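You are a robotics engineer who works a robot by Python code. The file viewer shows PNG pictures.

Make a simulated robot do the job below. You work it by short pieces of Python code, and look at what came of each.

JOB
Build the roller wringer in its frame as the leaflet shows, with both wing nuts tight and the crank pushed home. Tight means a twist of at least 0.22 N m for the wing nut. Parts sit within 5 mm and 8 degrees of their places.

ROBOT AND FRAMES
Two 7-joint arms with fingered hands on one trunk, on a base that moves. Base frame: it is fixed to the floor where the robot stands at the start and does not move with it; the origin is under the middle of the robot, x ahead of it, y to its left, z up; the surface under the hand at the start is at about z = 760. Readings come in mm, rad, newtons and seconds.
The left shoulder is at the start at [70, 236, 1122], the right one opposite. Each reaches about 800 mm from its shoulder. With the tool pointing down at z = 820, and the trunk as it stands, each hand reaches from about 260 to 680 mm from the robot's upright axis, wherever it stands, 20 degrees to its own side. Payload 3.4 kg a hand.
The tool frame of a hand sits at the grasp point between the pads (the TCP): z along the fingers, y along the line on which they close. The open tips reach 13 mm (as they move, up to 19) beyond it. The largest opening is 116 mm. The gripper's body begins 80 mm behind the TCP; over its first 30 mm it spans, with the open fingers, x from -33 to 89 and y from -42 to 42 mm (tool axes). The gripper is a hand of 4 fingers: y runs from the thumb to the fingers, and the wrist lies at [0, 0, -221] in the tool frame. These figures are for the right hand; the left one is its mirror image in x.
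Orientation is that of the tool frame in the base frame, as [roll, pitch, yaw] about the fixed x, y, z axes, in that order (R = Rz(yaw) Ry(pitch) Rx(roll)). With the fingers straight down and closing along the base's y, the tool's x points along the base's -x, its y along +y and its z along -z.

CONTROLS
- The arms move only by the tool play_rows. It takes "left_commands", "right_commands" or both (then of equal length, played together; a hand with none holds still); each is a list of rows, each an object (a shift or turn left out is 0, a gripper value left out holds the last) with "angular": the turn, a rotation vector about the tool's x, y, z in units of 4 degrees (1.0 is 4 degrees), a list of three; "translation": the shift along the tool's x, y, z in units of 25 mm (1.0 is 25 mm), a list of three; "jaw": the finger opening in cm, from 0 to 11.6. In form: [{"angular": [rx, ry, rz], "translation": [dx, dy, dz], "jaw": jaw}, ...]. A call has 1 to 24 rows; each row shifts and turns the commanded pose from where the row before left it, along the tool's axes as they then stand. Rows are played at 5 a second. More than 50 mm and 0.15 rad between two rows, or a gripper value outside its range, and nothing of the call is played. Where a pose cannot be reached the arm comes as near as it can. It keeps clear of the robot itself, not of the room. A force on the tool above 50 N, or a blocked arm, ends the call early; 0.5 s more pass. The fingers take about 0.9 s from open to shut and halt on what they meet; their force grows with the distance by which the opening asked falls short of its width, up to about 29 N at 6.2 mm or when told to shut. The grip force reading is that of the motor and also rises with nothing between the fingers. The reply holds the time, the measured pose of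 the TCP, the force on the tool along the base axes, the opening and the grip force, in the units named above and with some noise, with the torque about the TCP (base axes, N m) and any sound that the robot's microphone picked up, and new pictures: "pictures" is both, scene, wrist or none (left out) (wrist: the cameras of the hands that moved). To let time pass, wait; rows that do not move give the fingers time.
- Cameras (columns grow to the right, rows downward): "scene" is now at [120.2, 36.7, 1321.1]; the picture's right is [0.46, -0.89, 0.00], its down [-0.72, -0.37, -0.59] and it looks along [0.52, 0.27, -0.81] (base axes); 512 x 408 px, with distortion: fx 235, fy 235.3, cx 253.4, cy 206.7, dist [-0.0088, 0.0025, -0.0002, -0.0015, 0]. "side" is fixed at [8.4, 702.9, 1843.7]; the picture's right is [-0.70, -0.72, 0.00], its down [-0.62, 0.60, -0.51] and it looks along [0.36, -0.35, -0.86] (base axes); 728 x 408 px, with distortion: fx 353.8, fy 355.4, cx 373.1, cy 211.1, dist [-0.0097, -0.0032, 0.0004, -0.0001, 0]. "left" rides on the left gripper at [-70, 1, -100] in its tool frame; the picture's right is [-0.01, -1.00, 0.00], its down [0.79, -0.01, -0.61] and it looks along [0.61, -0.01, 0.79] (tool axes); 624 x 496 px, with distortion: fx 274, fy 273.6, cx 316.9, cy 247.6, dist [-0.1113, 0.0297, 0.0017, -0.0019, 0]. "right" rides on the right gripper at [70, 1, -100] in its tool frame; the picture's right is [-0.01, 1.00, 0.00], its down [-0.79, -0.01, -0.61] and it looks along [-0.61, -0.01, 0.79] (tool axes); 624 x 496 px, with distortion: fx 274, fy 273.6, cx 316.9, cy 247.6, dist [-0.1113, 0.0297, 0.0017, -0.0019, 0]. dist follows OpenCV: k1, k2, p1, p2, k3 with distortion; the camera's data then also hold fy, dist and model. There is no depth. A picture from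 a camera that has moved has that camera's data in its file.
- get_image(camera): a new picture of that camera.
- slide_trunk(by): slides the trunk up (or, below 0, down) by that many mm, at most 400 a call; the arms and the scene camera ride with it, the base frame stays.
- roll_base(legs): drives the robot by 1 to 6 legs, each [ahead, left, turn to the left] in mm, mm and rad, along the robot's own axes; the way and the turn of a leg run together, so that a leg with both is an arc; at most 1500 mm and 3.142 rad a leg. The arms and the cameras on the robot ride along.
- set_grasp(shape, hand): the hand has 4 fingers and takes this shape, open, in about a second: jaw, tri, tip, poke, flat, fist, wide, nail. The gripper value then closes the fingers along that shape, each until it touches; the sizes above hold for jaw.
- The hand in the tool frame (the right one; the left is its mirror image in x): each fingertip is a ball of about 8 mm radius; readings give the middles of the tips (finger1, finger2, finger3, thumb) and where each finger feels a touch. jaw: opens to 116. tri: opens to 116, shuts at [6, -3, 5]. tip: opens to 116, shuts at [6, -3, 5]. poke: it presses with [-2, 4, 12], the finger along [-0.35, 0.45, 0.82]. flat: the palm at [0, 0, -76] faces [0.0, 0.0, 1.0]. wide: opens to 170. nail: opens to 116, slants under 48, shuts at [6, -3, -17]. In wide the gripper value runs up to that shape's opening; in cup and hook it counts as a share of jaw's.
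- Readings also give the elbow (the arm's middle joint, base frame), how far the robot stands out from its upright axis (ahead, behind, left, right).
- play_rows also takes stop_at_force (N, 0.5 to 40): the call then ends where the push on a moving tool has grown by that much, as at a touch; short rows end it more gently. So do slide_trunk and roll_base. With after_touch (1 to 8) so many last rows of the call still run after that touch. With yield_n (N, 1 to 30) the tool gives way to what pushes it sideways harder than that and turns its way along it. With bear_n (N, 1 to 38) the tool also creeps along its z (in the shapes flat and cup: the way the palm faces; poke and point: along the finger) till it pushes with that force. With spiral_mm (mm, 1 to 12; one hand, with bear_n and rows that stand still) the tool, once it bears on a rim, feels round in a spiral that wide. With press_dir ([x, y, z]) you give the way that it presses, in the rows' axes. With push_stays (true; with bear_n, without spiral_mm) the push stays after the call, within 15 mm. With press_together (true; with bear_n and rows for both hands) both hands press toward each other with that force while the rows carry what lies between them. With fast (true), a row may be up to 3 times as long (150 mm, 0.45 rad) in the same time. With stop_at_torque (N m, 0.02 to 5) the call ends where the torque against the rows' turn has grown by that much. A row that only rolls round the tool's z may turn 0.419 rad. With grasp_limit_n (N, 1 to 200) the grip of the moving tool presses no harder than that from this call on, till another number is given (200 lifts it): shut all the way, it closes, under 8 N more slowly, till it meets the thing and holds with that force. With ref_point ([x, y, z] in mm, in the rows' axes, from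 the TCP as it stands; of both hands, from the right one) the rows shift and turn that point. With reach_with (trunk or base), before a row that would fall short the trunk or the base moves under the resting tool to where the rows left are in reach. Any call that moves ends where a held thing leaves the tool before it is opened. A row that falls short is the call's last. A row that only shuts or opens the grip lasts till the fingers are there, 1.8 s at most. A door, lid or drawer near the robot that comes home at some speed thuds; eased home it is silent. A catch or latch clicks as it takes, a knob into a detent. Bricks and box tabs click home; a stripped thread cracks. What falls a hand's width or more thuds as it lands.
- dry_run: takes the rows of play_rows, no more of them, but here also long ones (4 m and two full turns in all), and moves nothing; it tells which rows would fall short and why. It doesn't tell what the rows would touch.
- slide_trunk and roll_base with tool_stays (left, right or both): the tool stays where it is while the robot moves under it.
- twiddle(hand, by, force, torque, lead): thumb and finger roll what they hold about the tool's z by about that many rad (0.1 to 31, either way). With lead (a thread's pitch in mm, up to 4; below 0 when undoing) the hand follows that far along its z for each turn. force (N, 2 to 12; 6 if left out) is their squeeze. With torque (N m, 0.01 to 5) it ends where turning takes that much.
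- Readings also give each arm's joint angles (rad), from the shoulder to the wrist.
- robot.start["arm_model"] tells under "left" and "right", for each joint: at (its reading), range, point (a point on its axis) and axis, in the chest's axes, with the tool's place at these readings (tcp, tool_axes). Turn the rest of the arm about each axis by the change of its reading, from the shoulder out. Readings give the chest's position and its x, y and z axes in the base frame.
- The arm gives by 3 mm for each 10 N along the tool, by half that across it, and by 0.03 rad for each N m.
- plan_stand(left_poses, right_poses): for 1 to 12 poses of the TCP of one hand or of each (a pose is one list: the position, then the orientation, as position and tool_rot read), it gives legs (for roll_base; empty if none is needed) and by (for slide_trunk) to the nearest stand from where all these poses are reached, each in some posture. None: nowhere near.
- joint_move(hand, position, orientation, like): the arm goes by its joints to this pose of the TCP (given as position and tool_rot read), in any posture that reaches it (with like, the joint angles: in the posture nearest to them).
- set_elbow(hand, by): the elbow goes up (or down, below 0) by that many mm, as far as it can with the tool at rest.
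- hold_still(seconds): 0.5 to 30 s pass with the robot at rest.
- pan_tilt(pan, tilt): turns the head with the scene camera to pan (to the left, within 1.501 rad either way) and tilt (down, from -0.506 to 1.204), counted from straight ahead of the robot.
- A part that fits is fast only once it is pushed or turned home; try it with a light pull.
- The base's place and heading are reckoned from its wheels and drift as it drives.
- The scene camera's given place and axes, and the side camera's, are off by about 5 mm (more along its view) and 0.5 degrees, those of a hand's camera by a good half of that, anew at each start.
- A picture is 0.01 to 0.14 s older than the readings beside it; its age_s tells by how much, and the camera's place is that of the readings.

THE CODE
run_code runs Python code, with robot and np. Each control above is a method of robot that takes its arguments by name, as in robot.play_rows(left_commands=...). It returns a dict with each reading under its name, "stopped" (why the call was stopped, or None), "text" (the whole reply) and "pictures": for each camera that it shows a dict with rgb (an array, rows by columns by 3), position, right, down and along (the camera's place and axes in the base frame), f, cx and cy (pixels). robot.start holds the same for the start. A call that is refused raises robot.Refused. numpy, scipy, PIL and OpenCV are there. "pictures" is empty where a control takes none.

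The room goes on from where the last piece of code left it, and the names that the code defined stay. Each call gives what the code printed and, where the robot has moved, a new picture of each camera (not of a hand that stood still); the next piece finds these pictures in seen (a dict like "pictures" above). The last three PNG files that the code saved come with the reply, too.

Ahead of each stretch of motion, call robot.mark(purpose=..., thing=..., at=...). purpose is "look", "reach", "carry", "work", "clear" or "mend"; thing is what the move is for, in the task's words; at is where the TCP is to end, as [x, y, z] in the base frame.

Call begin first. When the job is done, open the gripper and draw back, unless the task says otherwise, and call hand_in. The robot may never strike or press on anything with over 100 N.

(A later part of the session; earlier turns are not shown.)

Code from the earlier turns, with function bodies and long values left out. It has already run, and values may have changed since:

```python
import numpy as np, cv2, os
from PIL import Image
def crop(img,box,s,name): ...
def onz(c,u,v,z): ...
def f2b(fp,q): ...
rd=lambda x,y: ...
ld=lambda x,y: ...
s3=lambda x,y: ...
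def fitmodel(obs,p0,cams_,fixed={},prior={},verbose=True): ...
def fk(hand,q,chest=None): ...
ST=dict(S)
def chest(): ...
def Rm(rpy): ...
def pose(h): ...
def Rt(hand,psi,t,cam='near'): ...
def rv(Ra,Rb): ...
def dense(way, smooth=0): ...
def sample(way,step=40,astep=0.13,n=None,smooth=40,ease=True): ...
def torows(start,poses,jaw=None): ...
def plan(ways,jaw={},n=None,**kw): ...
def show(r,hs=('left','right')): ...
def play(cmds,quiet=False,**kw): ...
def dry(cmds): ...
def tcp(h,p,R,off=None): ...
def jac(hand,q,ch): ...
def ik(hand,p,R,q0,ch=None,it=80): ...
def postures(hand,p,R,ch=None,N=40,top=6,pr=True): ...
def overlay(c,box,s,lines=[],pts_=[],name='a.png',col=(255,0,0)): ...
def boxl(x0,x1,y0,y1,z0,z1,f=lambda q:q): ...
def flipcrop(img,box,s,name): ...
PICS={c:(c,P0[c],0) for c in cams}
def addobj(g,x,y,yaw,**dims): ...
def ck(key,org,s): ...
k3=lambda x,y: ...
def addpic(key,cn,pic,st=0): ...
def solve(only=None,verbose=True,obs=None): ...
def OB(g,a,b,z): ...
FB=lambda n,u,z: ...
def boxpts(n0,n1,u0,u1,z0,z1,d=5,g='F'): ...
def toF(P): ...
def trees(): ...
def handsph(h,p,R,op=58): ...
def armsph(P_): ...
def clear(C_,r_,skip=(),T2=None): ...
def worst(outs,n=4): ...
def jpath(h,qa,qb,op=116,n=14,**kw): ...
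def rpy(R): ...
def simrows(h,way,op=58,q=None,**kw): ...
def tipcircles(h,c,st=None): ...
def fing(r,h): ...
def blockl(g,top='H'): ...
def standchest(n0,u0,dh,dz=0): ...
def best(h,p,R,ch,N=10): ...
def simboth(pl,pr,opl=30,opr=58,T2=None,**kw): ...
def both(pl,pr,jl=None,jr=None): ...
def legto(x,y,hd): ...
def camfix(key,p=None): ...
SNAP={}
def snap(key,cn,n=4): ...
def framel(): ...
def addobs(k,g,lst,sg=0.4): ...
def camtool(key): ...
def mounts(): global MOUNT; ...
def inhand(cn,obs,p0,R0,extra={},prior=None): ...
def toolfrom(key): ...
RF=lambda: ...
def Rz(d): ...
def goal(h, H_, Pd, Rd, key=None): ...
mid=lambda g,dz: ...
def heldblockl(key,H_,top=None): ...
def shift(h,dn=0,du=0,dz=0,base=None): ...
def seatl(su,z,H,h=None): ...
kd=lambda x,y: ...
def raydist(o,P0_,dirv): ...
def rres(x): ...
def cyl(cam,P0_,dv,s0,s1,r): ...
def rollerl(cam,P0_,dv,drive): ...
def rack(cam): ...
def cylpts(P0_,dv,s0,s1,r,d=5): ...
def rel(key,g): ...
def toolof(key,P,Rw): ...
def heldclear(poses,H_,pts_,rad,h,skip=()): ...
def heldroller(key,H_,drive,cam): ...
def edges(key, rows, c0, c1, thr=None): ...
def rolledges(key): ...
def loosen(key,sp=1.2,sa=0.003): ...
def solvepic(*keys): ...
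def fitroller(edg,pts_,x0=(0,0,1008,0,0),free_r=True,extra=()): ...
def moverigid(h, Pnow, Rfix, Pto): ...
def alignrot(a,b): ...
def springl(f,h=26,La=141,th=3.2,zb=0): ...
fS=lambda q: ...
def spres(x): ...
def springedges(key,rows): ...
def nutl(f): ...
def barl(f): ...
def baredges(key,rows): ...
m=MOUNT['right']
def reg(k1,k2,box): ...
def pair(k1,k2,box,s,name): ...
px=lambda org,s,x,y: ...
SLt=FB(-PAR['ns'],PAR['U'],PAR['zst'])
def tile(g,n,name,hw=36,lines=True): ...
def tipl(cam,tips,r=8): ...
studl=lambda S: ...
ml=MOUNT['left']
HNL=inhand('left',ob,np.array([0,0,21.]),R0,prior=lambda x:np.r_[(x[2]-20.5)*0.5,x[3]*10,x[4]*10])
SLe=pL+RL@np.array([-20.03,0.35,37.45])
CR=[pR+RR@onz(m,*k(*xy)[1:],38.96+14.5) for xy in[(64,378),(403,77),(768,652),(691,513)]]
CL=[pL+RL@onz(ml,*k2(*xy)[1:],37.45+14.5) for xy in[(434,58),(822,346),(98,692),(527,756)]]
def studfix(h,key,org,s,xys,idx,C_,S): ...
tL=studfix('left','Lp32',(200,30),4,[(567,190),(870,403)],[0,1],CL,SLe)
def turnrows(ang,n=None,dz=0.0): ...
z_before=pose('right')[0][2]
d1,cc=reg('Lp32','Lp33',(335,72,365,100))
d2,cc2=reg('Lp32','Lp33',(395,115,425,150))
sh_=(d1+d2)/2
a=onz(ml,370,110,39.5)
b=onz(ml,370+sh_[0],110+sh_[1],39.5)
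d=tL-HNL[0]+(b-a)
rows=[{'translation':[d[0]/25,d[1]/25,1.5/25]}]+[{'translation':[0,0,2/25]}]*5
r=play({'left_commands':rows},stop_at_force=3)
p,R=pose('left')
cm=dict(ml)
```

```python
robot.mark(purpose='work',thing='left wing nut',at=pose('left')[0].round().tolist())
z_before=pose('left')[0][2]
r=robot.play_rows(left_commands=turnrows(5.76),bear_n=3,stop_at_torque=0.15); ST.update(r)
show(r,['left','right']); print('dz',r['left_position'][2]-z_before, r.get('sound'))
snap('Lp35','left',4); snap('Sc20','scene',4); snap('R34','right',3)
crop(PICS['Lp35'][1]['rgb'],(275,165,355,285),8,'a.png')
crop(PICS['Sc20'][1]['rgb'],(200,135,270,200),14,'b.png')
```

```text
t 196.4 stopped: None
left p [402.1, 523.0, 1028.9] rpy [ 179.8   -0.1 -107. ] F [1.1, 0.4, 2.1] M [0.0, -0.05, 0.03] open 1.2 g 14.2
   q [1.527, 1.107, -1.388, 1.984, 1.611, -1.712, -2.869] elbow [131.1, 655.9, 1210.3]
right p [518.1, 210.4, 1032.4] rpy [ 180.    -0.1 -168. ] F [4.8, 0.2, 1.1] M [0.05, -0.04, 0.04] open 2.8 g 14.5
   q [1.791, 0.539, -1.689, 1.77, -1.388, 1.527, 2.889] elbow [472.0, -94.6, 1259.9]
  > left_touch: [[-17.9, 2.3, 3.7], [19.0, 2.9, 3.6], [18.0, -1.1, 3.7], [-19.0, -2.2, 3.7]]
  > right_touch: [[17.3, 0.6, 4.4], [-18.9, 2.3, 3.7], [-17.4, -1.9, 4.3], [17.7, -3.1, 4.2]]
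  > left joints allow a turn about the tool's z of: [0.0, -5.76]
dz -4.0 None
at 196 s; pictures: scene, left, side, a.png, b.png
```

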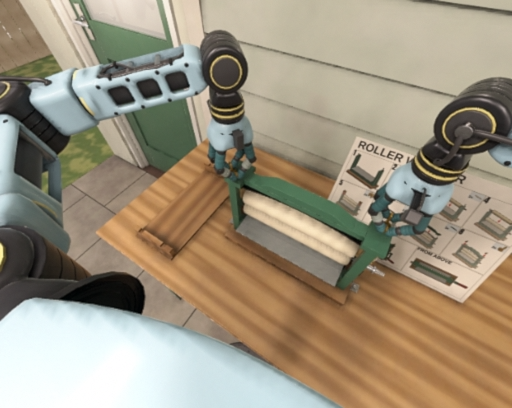

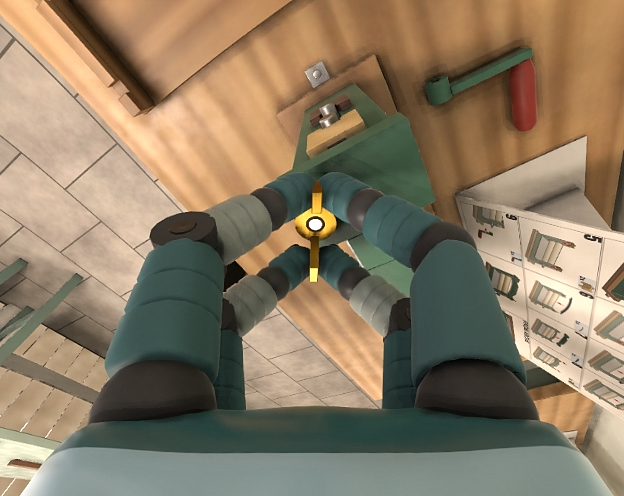

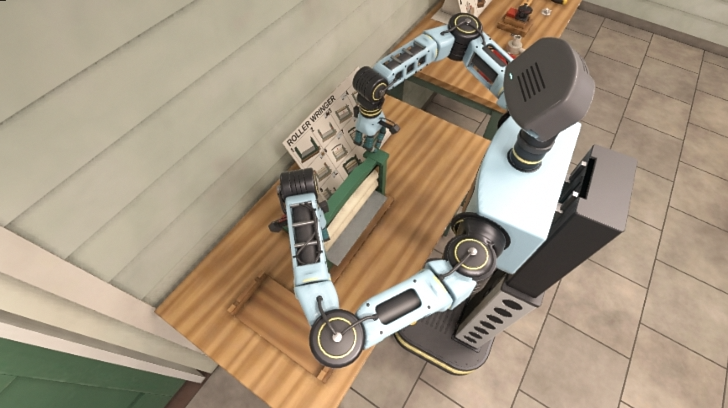

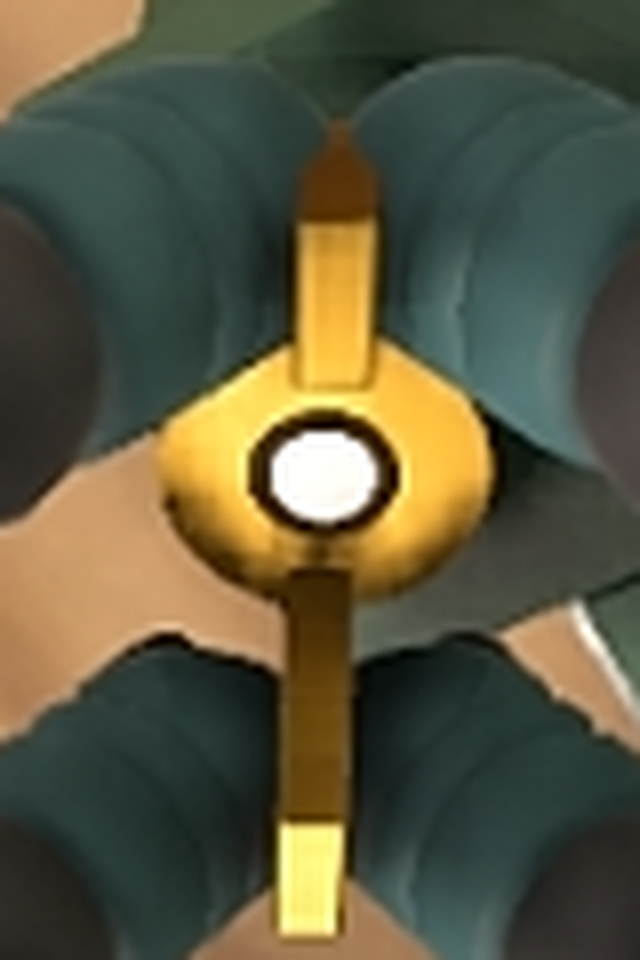

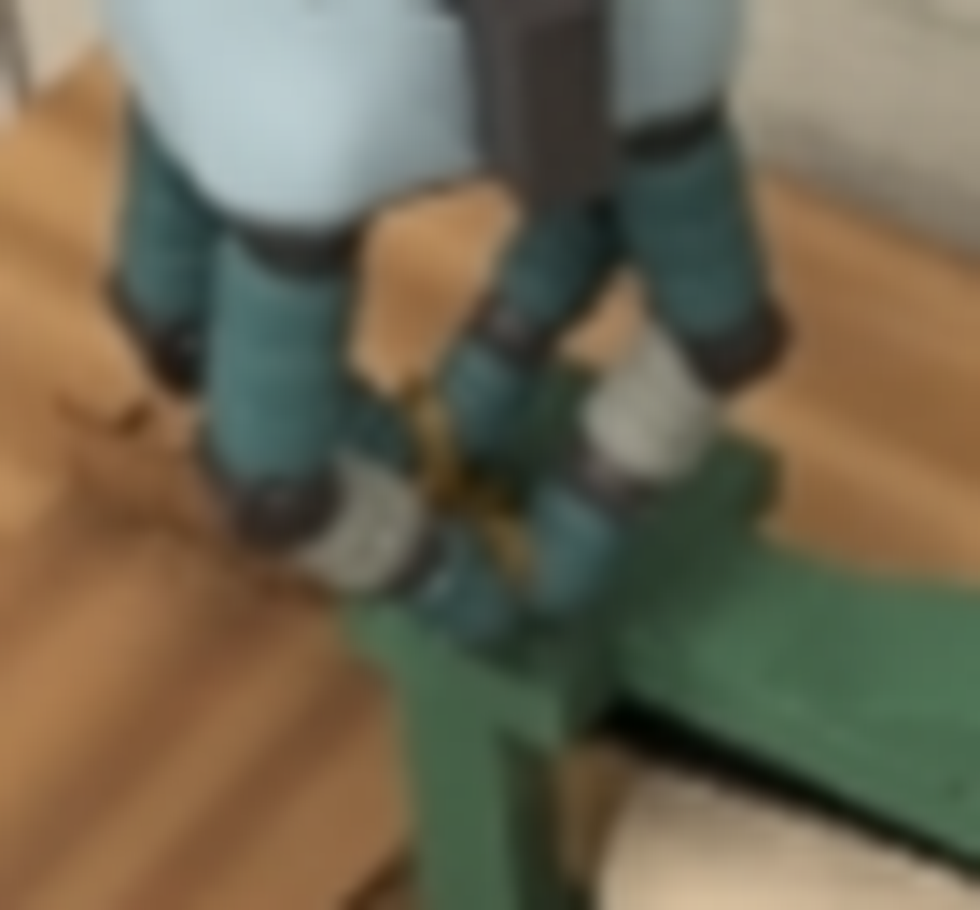

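```python
robot.mark(purpose='work',thing='both wing nuts',at=pose('right')[0].round().tolist())
def windback(hands,ang=np.pi,op=4.4):
    rows=[{'jaw':op}]+turnrows(-ang); rows[-1]['jaw']=3.0
    r=robot.play_rows(**{h+'_commands':[dict(x) for x in rows] for h in hands}); ST.update(r); return r
r=windback(['left','right']); show(r,['left','right'])
def nutviews(tag):
    snap('R'+tag,'right',2); snap('Lp'+tag,'left',2); ims=[]
    for key,M_ in(('Lp'+tag,ml),('R'+tag,m)):
        cm=dict(M_); cm['rgb']=PICS[key][1]['rgb']; y=0.7 if key[0]=='R' else 0.2
        ims.append(overlay(cm,(275,165,360,290),7,nutl(lambda q:np.array([0,y,20.5])+np.diag([1,-1,-1.])@q),name=None))
    Image.fromarray(np.concatenate(ims,1)).save('a.png')
nutviews('36')
```

```text
t 200.5 stopped: None
left p [399.6, 521.8, 1029.5] rpy [-179.9    0.1   73.2] F [-0.4, -0.3, -0.3] M [0.0, 0.0, 0.01] open 28.6 g 0.1
   q [1.517, 1.108, -1.388, 1.986, 1.604, -1.705, 0.272] elbow [128.5, 657.8, 1211.3]
right p [516.3, 212.1, 1030.7] rpy [179.9   0.2  12.7] F [-0.2, -1.2, 0.8] M [0.01, 0.0, -0.01] open 30.4 g 0.0
   q [1.66, 0.541, -1.552, 1.768, -1.484, 1.621, -0.251] elbow [481.6, -91.4, 1233.2]
  > left joints allow a turn about the tool's z of: [3.142, -2.618]
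  > right joints allow a turn about the tool's z of: [3.316, -2.618]
at 201 s; pictures: scene, right, left, side, a.png
```

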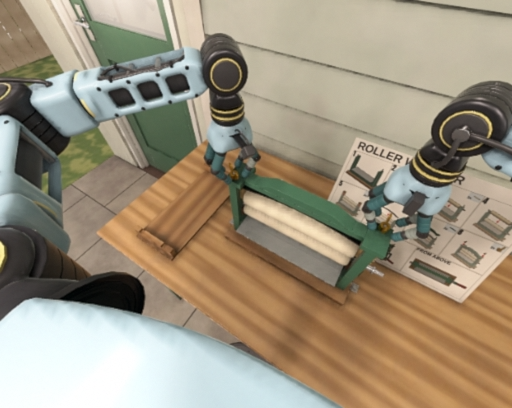

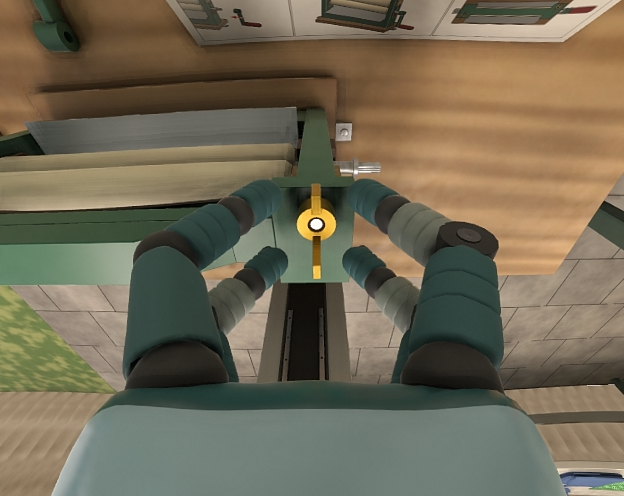

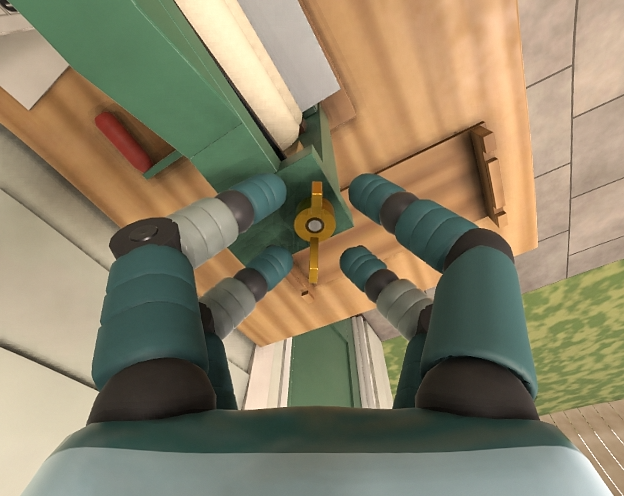

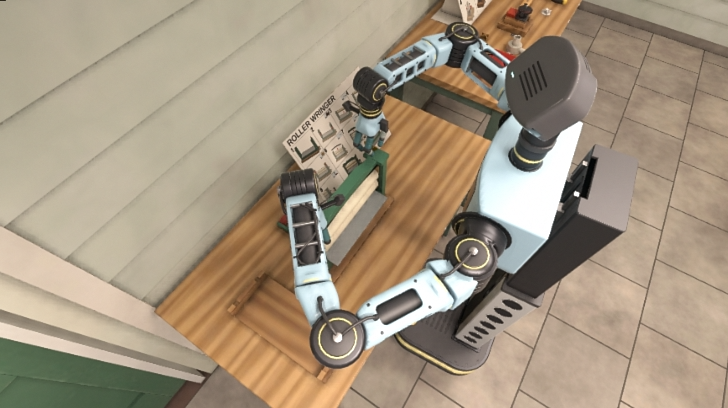

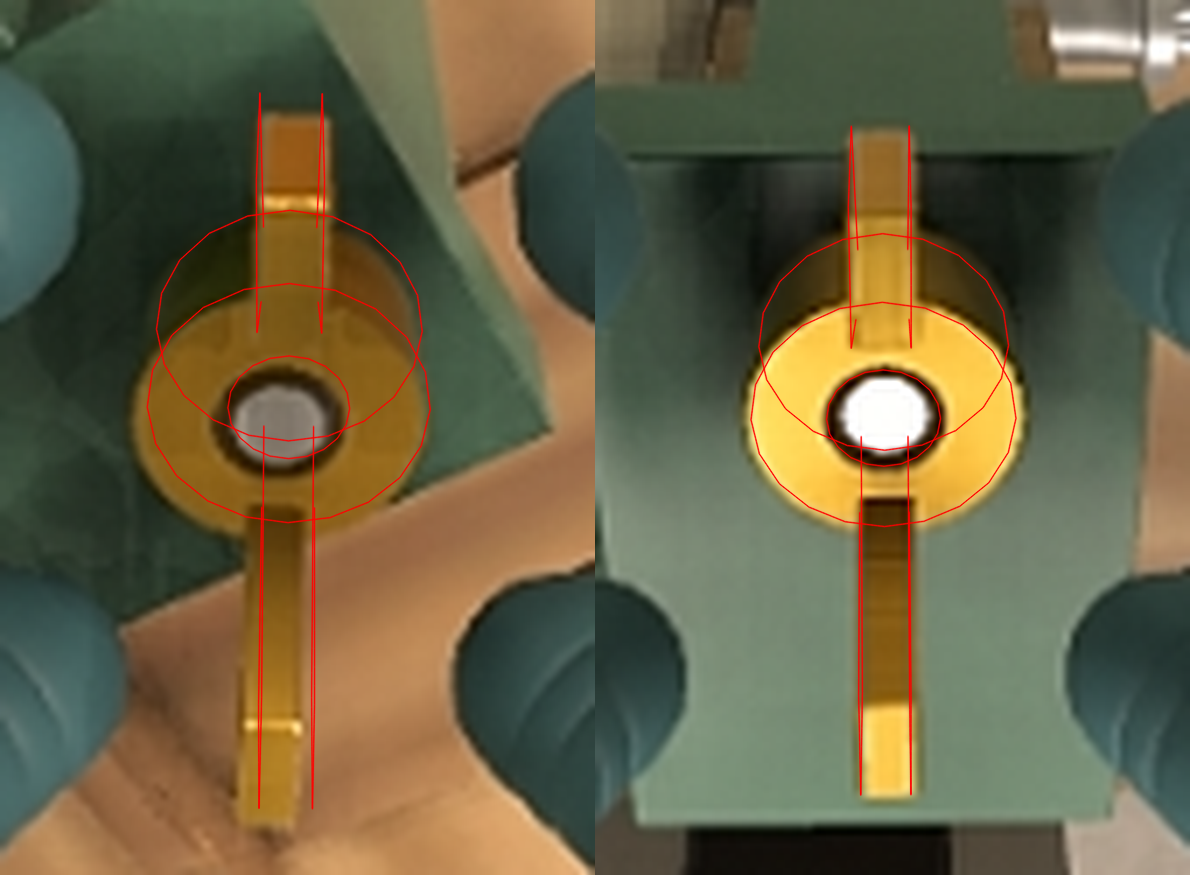

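```python
LOG=[]
def stroke(hands,ang=np.pi,n=None,bear=2.5,tq=0.12,lim=14):
    r=robot.play_rows(**{h+'_commands':[{'jaw':0}] for h in hands},grasp_limit_n=lim); ST.update(r)
    z0_={h:r[h+'_position'][2] for h in hands}; R0_={h:pose(h)[1] for h in hands}; q0={h:r[h+'_joint angles'][6] for h in hands}
    print('gripped',{h:(r[h+'_opening'],r[h+'_force'],r[h+'_moment'][2]) for h in hands})
    r=robot.play_rows(**{h+'_commands':turnrows(ang,n) for h in hands},bear_n=bear,stop_at_torque=tq); ST.update(r)
    for h in hands:
        print(h,'z',z0_[h],'->',r[h+'_position'][2],'dq7 %.2f'%(r[h+'_joint angles'][6]-q0[h]),'F',r[h+'_force'],'M',r[h+'_moment'],'open',r[h+'_opening'])
        LOG.append((h,r['time'],r[h+'_position'][2],r[h+'_force'][2]))
    print('t',r['time'],'stopped',r['stopped'],[l for l in r['text'].split('\n') if 'sound' in l or 'heard' in l]); return r
r=stroke(['left','right'])
nutviews('37')
```

```text
gripped {'left': (0.0, [0.0, -1.1, 0.3], -0.01), 'right': (0.0, [0.0, -1.0, 0.2], 0.0)}
left z 1029.0 -> 1026.8 dq7 -3.14 F [3.2, 3.5, 1.7] M [0.02, -0.02, 0.02] open 0.0
right z 1030.4 -> 1030.7 dq7 3.14 F [3.4, -1.4, 2.9] M [0.01, 0.0, 0.03] open 0.0
t 204.4 stopped None []
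at 204 s; pictures: scene, right, left, side, a.png
```

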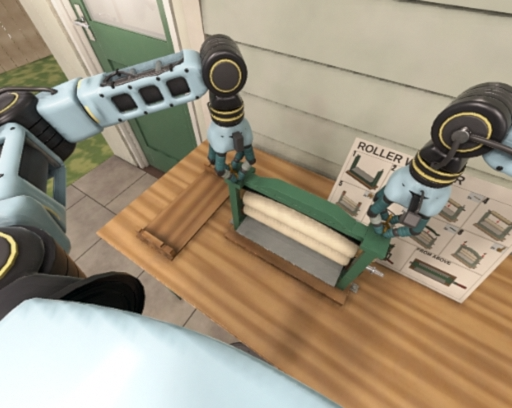

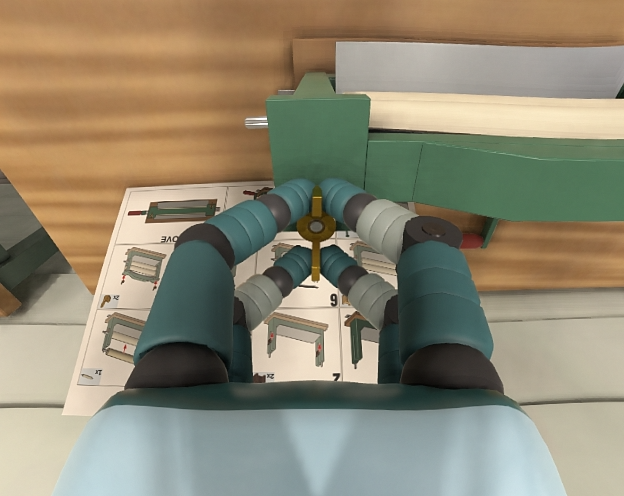

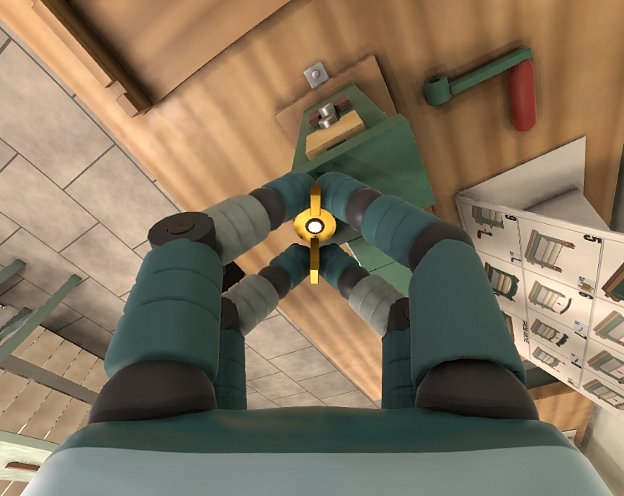

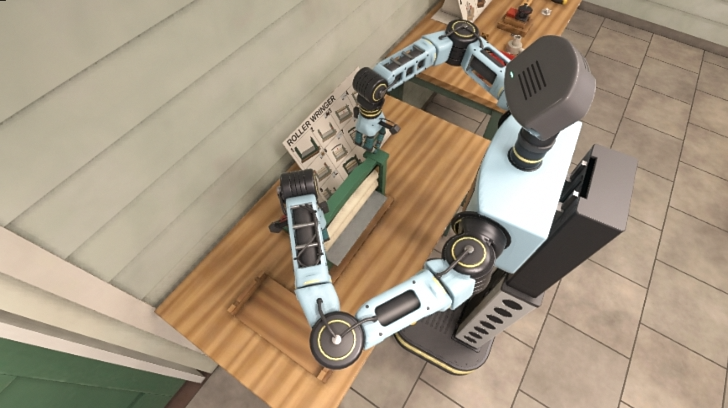

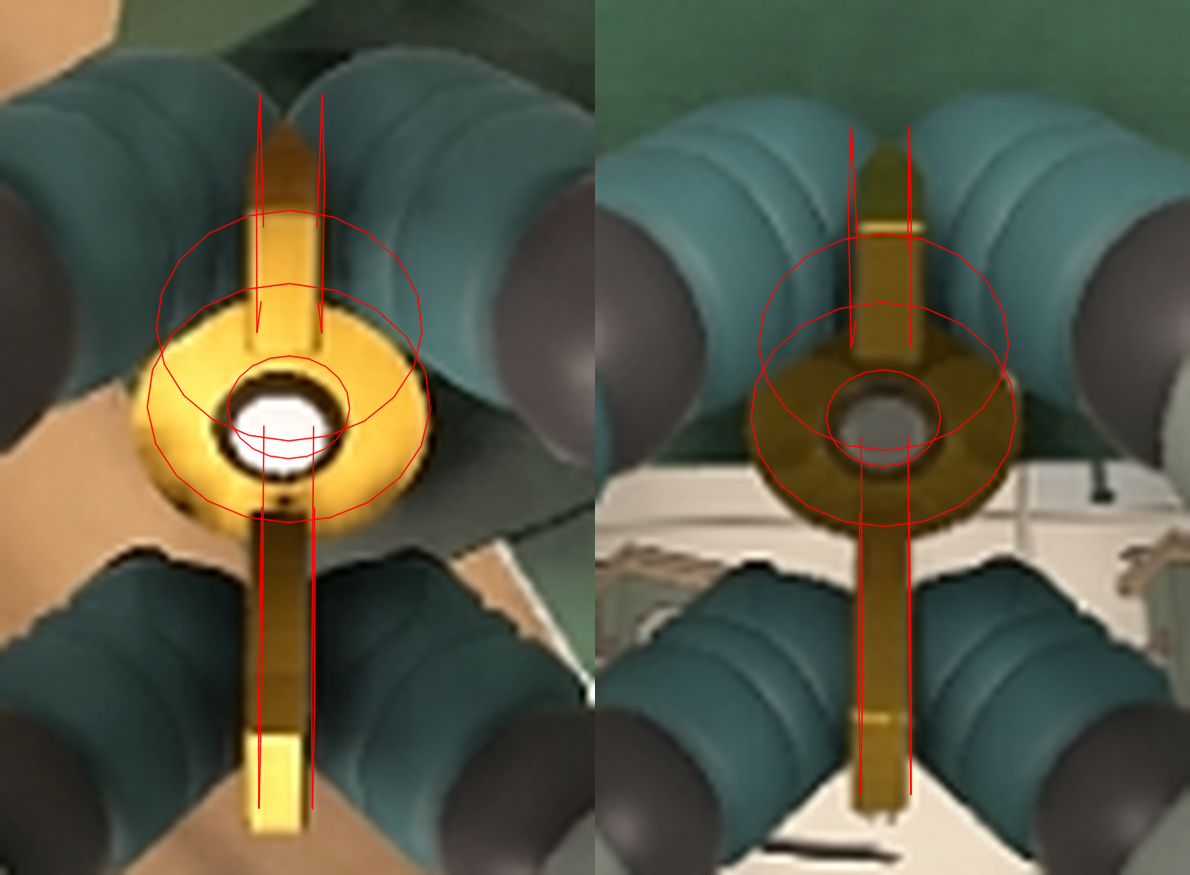

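```python
def stroke(hands,ang=np.pi,n=None,tq=0.12,lim=14,pre={}):
    r=robot.play_rows(**{h+'_commands':[dict(jaw=0,**pre.get(h,{}))] for h in hands},grasp_limit_n=lim); ST.update(r)
    z0_={h:r[h+'_position'][2] for h in hands}; q0={h:r[h+'_joint angles'][6] for h in hands}
    print('gripped',{h:(r[h+'_opening'],r[h+'_force'],r[h+'_moment'][2]) for h in hands})
    r=robot.play_rows(**{h+'_commands':turnrows(ang,n) for h in hands},stop_at_torque=tq); ST.update(r)
    for h in hands:
        print(h,'z',z0_[h],'->',r[h+'_position'][2],'dq7 %.2f'%(r[h+'_joint angles'][6]-q0[h]),'F',r[h+'_force'],'M',r[h+'_moment'],'open',r[h+'_opening'])
    print('t',r['time'],'stopped',r['stopped'],[l for l in r['text'].split('\n') if 'sound' in l or 'heard' in l]); return r
for i in range(2):
    r=windback(['left','right'])
    if r['stopped']: print(r['stopped']); break
    r=stroke(['left','right'])
    if r['stopped']: break
nutviews('38')
```

```text
gripped {'left': (0.3, [-1.4, -0.5, 0.6], -0.06), 'right': (0.0, [0.1, -0.3, -0.6], -0.01)}
left z 1027.8 -> 1026.2 dq7 -3.15 F [-1.8, 2.9, 0.0] M [0.06, 0.0, 0.03] open 0.4
right z 1028.7 -> 1028.4 dq7 3.13 F [4.3, -4.0, 0.2] M [-0.01, -0.01, 0.02] open 0.0
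t 212.6 stopped None []
gripped {'left': (0.0, [-0.1, -0.7, 0.4], -0.01), 'right': (0.3, [0.5, -0.2, 0.7], 0.02)}
left z 1027.6 -> 1026.1 dq7 -3.14 F [1.8, 2.9, -0.4] M [0.03, -0.02, 0.01] open 0.1
right z 1029.6 -> 1028.0 dq7 3.13 F [2.5, -2.0, -0.4] M [-0.01, -0.02, 0.05] open 0.3
t 219.9 stopped None []
at 220 s; pictures: scene, side, a.png
```

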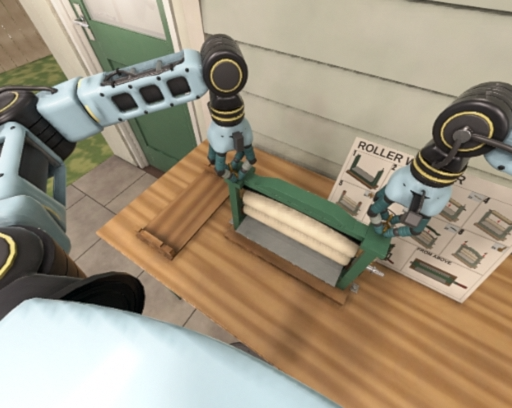

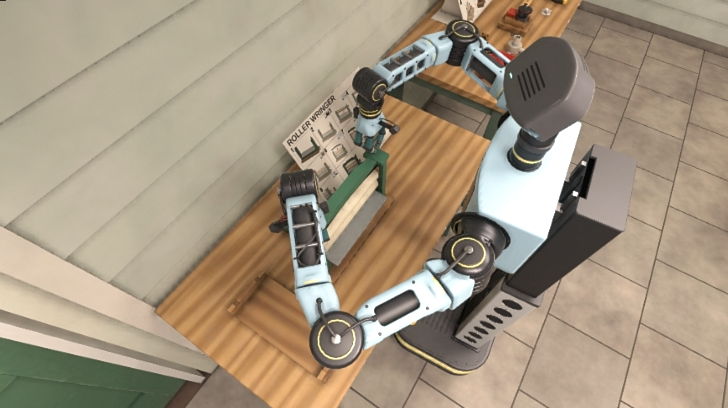

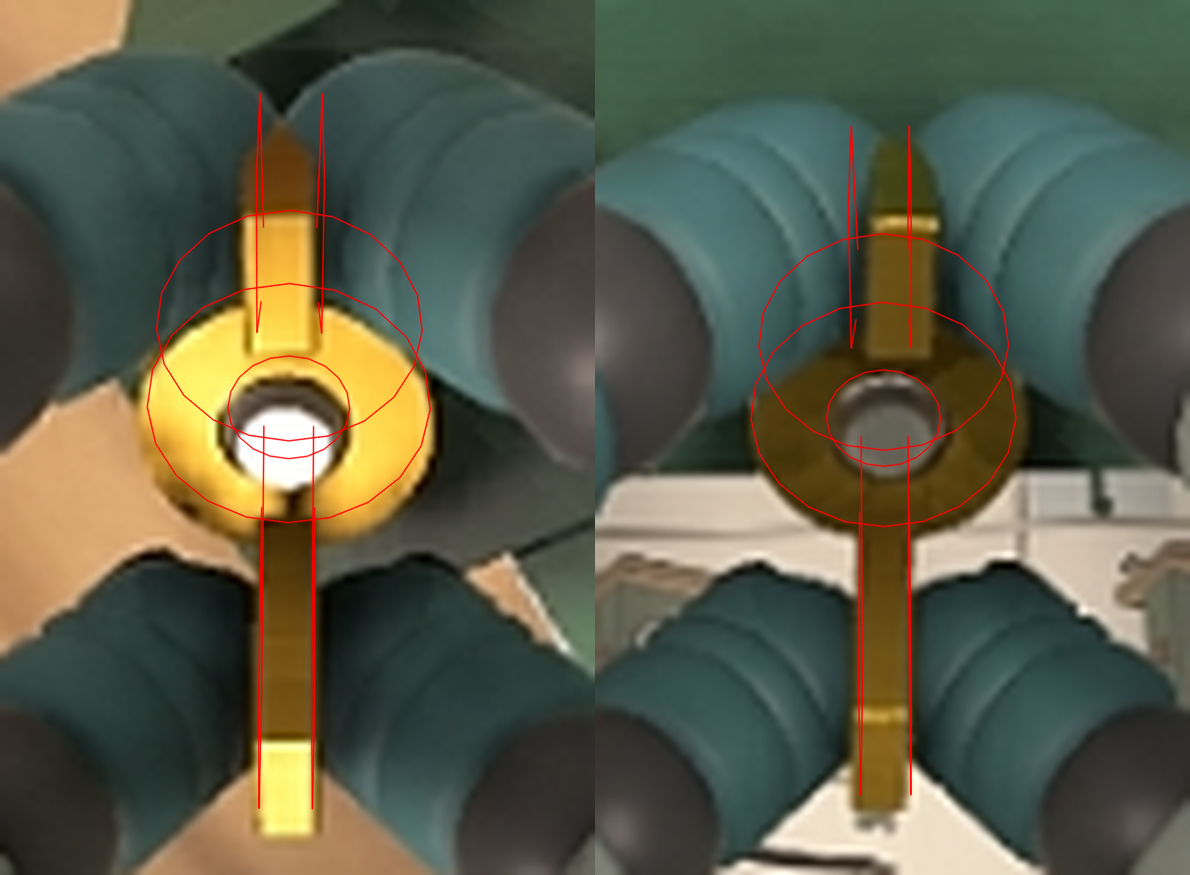

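```python
for n_ in (None,11):
    r=windback(['left','right'])
    if r['stopped']: print(r['stopped']); break
    r=stroke(['left','right'],n=n_,tq=0.10)
    if r['stopped']: break
nutviews('39')
```

```text
gripped {'left': (0.0, [-0.9, -0.3, -0.6], 0.03), 'right': (2.0, [0.0, -0.4, -1.2], -0.03)}
left z 1028.0 -> 1025.8 dq7 -3.14 F [3.1, 3.5, 0.6] M [0.05, -0.01, 0.01] open 0.0
right z 1029.1 -> 1028.1 dq7 3.15 F [1.9, -2.3, 0.8] M [0.01, -0.04, 0.04] open 1.9
t 227.6 stopped None []
gripped {'left': (0.0, [-1.2, 2.6, -1.2], 0.01), 'right': (0.7, [-0.4, -1.9, -0.3], 0.03)}
left z 1027.2 -> 1026.7 dq7 -3.14 F [1.0, 1.7, 0.1] M [0.02, 0.02, 0.02] open 0.0
right z 1029.2 -> 1028.0 dq7 3.15 F [-1.4, -2.9, -0.4] M [0.0, 0.01, 0.02] open 0.8
t 236.0 stopped None []
at 236 s; pictures: scene, side, a.png
```

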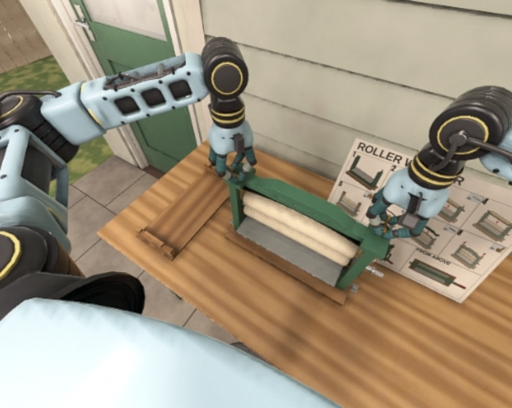

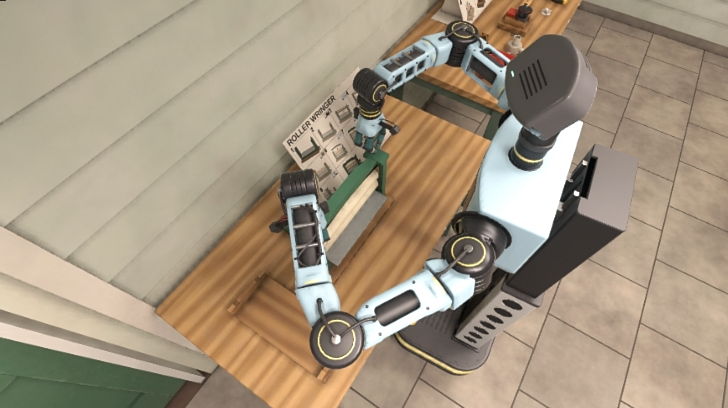

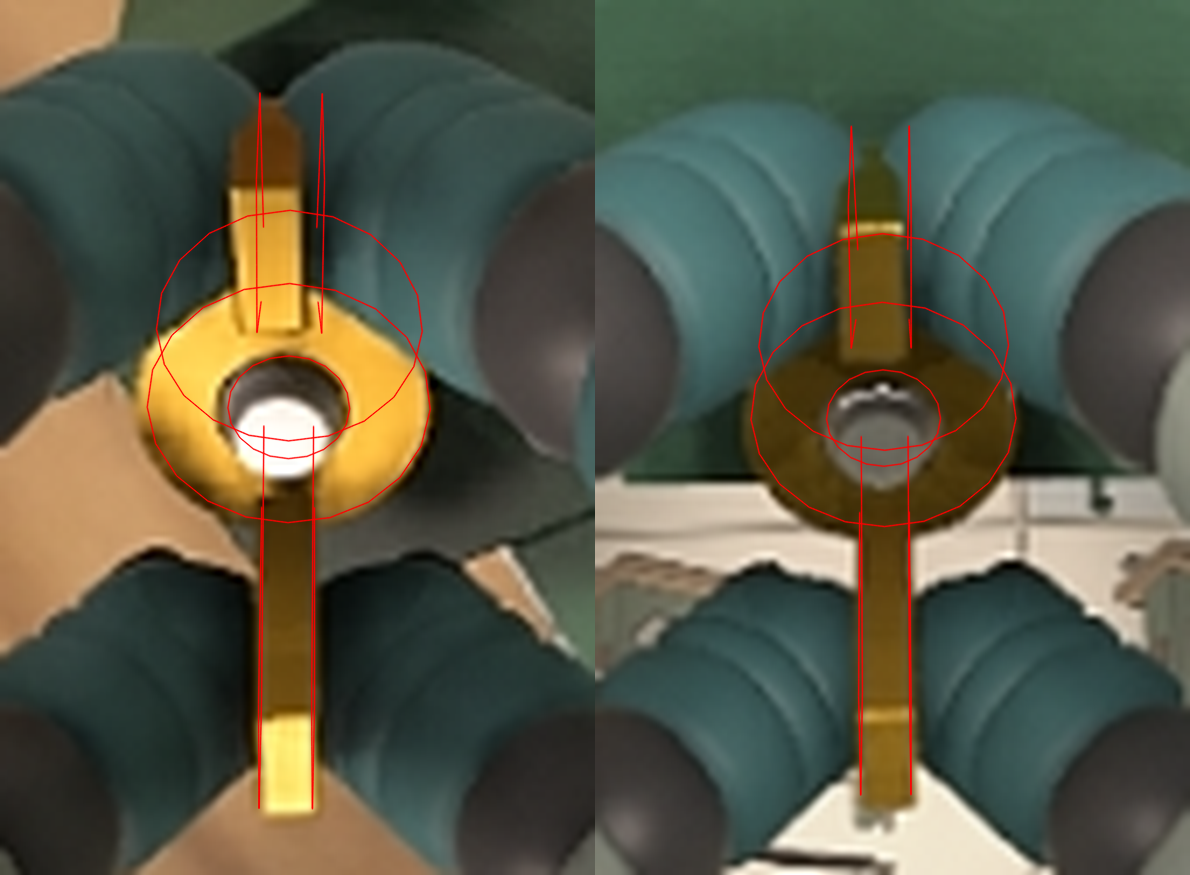

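```python
for n_ in (12,14):
    r=windback(['left','right'])
    if r['stopped']: print(r['stopped']); break
    r=stroke(['left','right'],n=n_,tq=0.10)
    if r['stopped']: break
nutviews('40')
```

```text
gripped {'left': (1.2, [-0.5, 2.4, -1.3], 0.0), 'right': (1.5, [-0.6, -3.4, 0.7], -0.02)}
left z 1026.6 -> 1026.0 dq7 -3.14 F [3.2, 2.9, -3.6] M [-0.02, -0.02, 0.0] open 1.2
right z 1028.2 -> 1027.2 dq7 3.14 F [0.2, -2.5, 0.2] M [-0.01, -0.01, 0.01] open 2.0
t 245.2 stopped None []
gripped {'left': (0.2, [-1.8, 0.7, -1.0], 0.01), 'right': (0.1, [0.8, 0.2, -1.5], 0.0)}
left z 1026.9 -> 1027.2 dq7 -2.05 F [1.0, 2.1, 0.7] M [0.02, -0.01, -0.28] open 0.2
right z 1027.9 -> 1027.9 dq7 2.05 F [2.0, -0.2, 0.1] M [0.01, -0.04, 0.02] open 0.1
t 253.8 stopped stopped in row 11 (left hand): the torque grew by the amount asked; the commanded pose is now the measured one []
at 254 s; pictures: scene, right, left, side, a.png
```

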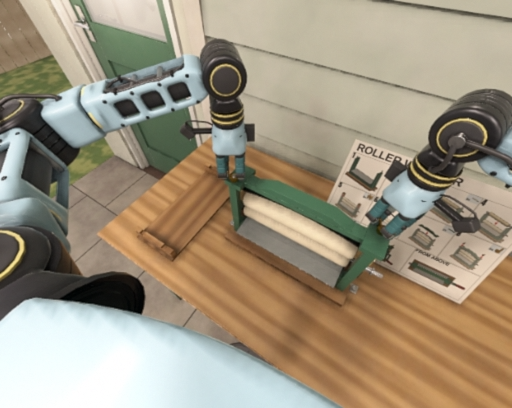

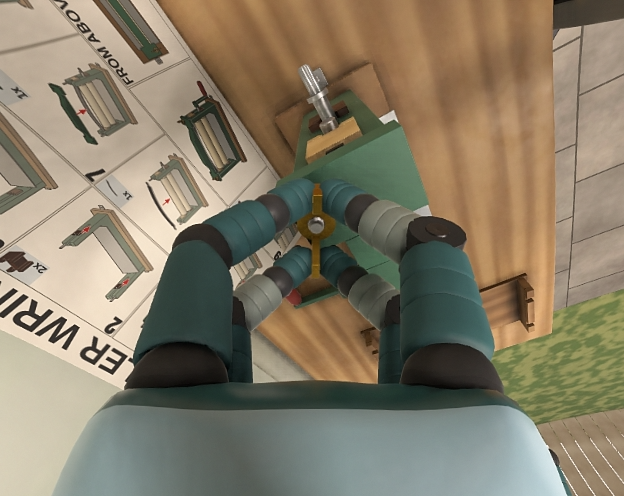

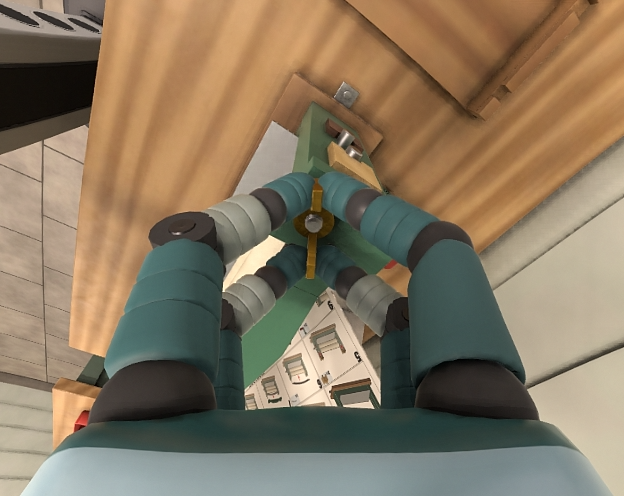

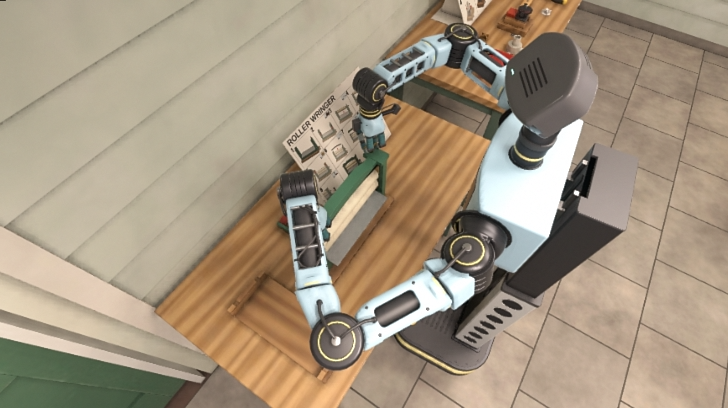

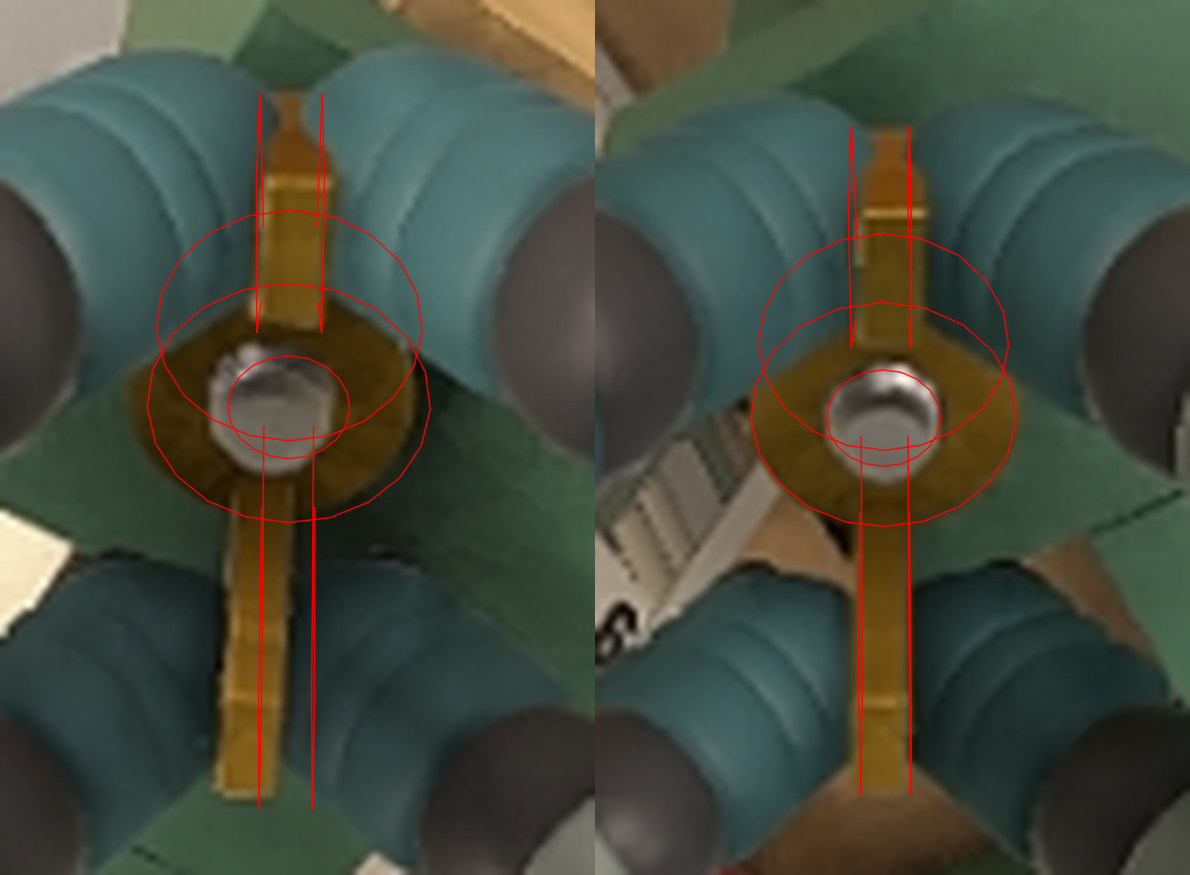

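```python
robot.mark(purpose='work',thing='left wing nut',at=pose('left')[0].round().tolist())
def nudge(h,a,n=2):
    r=robot.play_rows(**{h+'_commands':turnrows(a,n)+[{},{}]}); ST.update(r)
    print(h,'q7',r[h+'_joint angles'][6],'yaw',r[h+'_tool_rot'][2],'M',r[h+'_moment'],'F',r[h+'_force'],'open',r[h+'_opening'],'g',r[h+'_grasp_force'],r['stopped'],[l for l in r['text'].split('\n') if 'sound' in l or 'mean' in l]); return r
print(ST['left_joint angles'][6],ST['left_tool_rot'])
r=nudge('left',0.12)
nutviews('41')
```

```text
-1.777 [-3.14, -0.004, -0.77]
left q7 -1.881 yaw -0.874 M [0.02, -0.02, 0.12] F [0.7, 0.5, -0.6] open 0.2 g 13.5 None ['left_mean force: [0.82, 0.92, 0.21]', 'right_mean force: [1.55, 0.08, 0.1]']
at 255 s; pictures: scene, left, side, a.png
```

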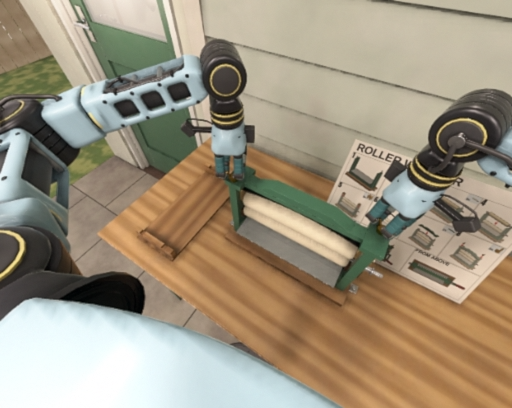

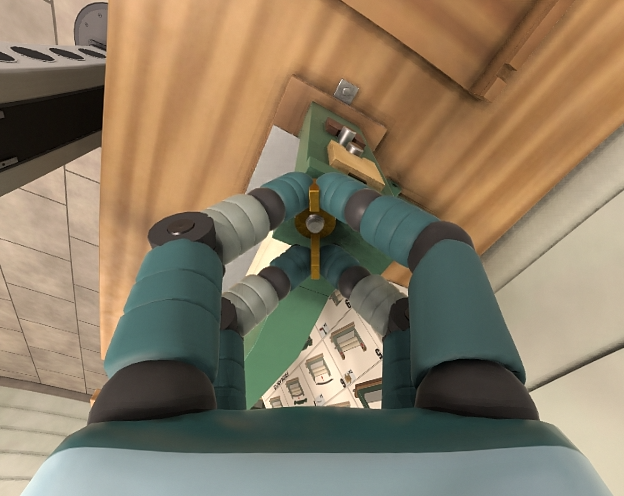

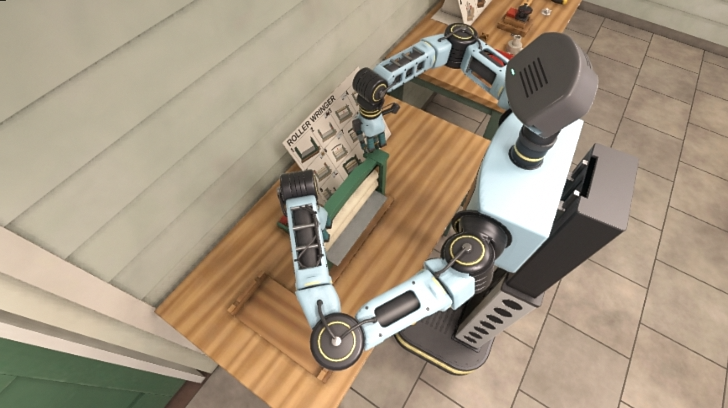

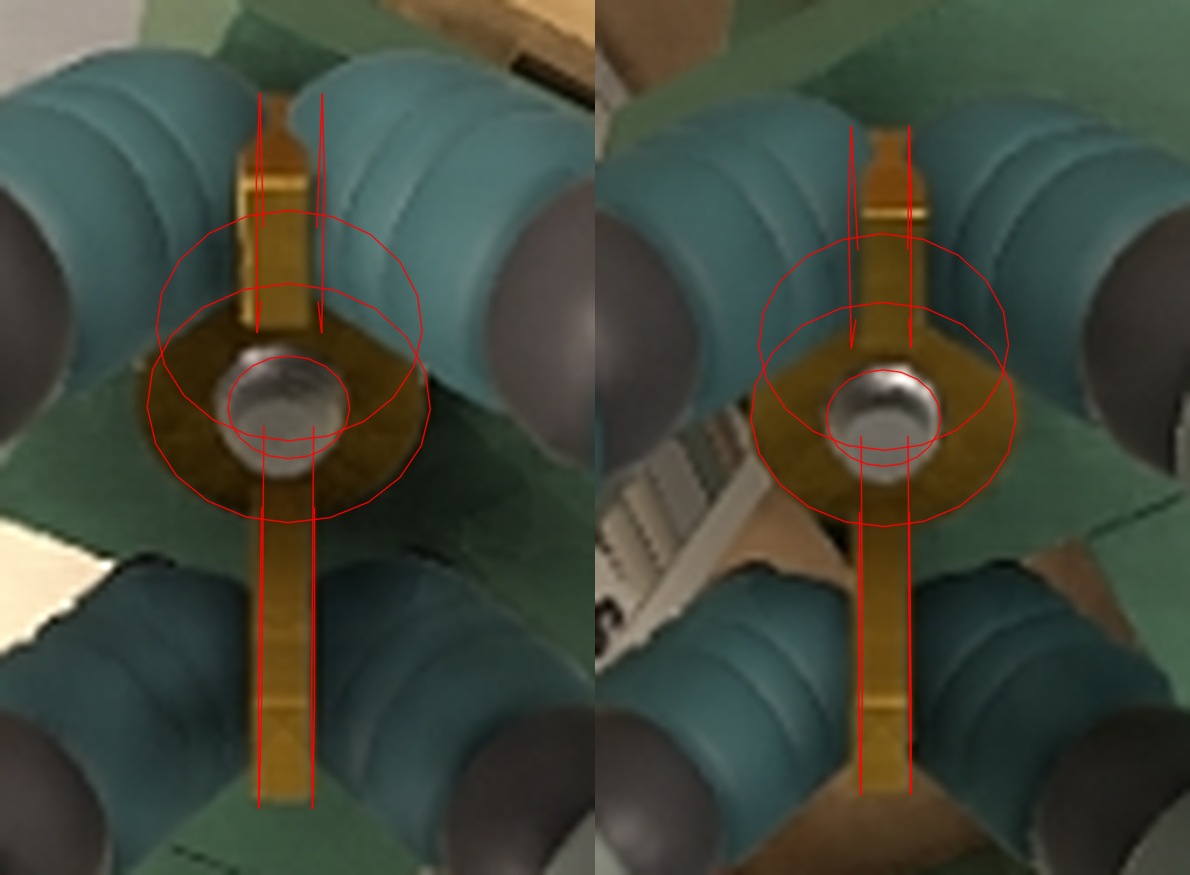

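```python
r=nudge('left',0.075,1)
if r['left_moment'][2]<0.31: r=nudge('left',0.05,1)
nutviews('42')
```

```text
left q7 -1.953 yaw -0.946 M [-0.03, -0.03, 0.26] F [1.8, 0.9, -0.2] open 0.2 g 14.5 None ['left_mean force: [1.3, 1.16, 0.22]', 'right_mean force: [1.19, 0.43, 0.09]']
left q7 -1.991 yaw -0.985 M [0.01, -0.04, 0.38] F [0.4, 1.0, 0.2] open 0.2 g 14.0 None ['left_mean force: [0.8, 0.59, 0.02]', 'right_mean force: [1.56, 0.2, -0.02]']
at 257 s; pictures: scene, left, side, a.png
```

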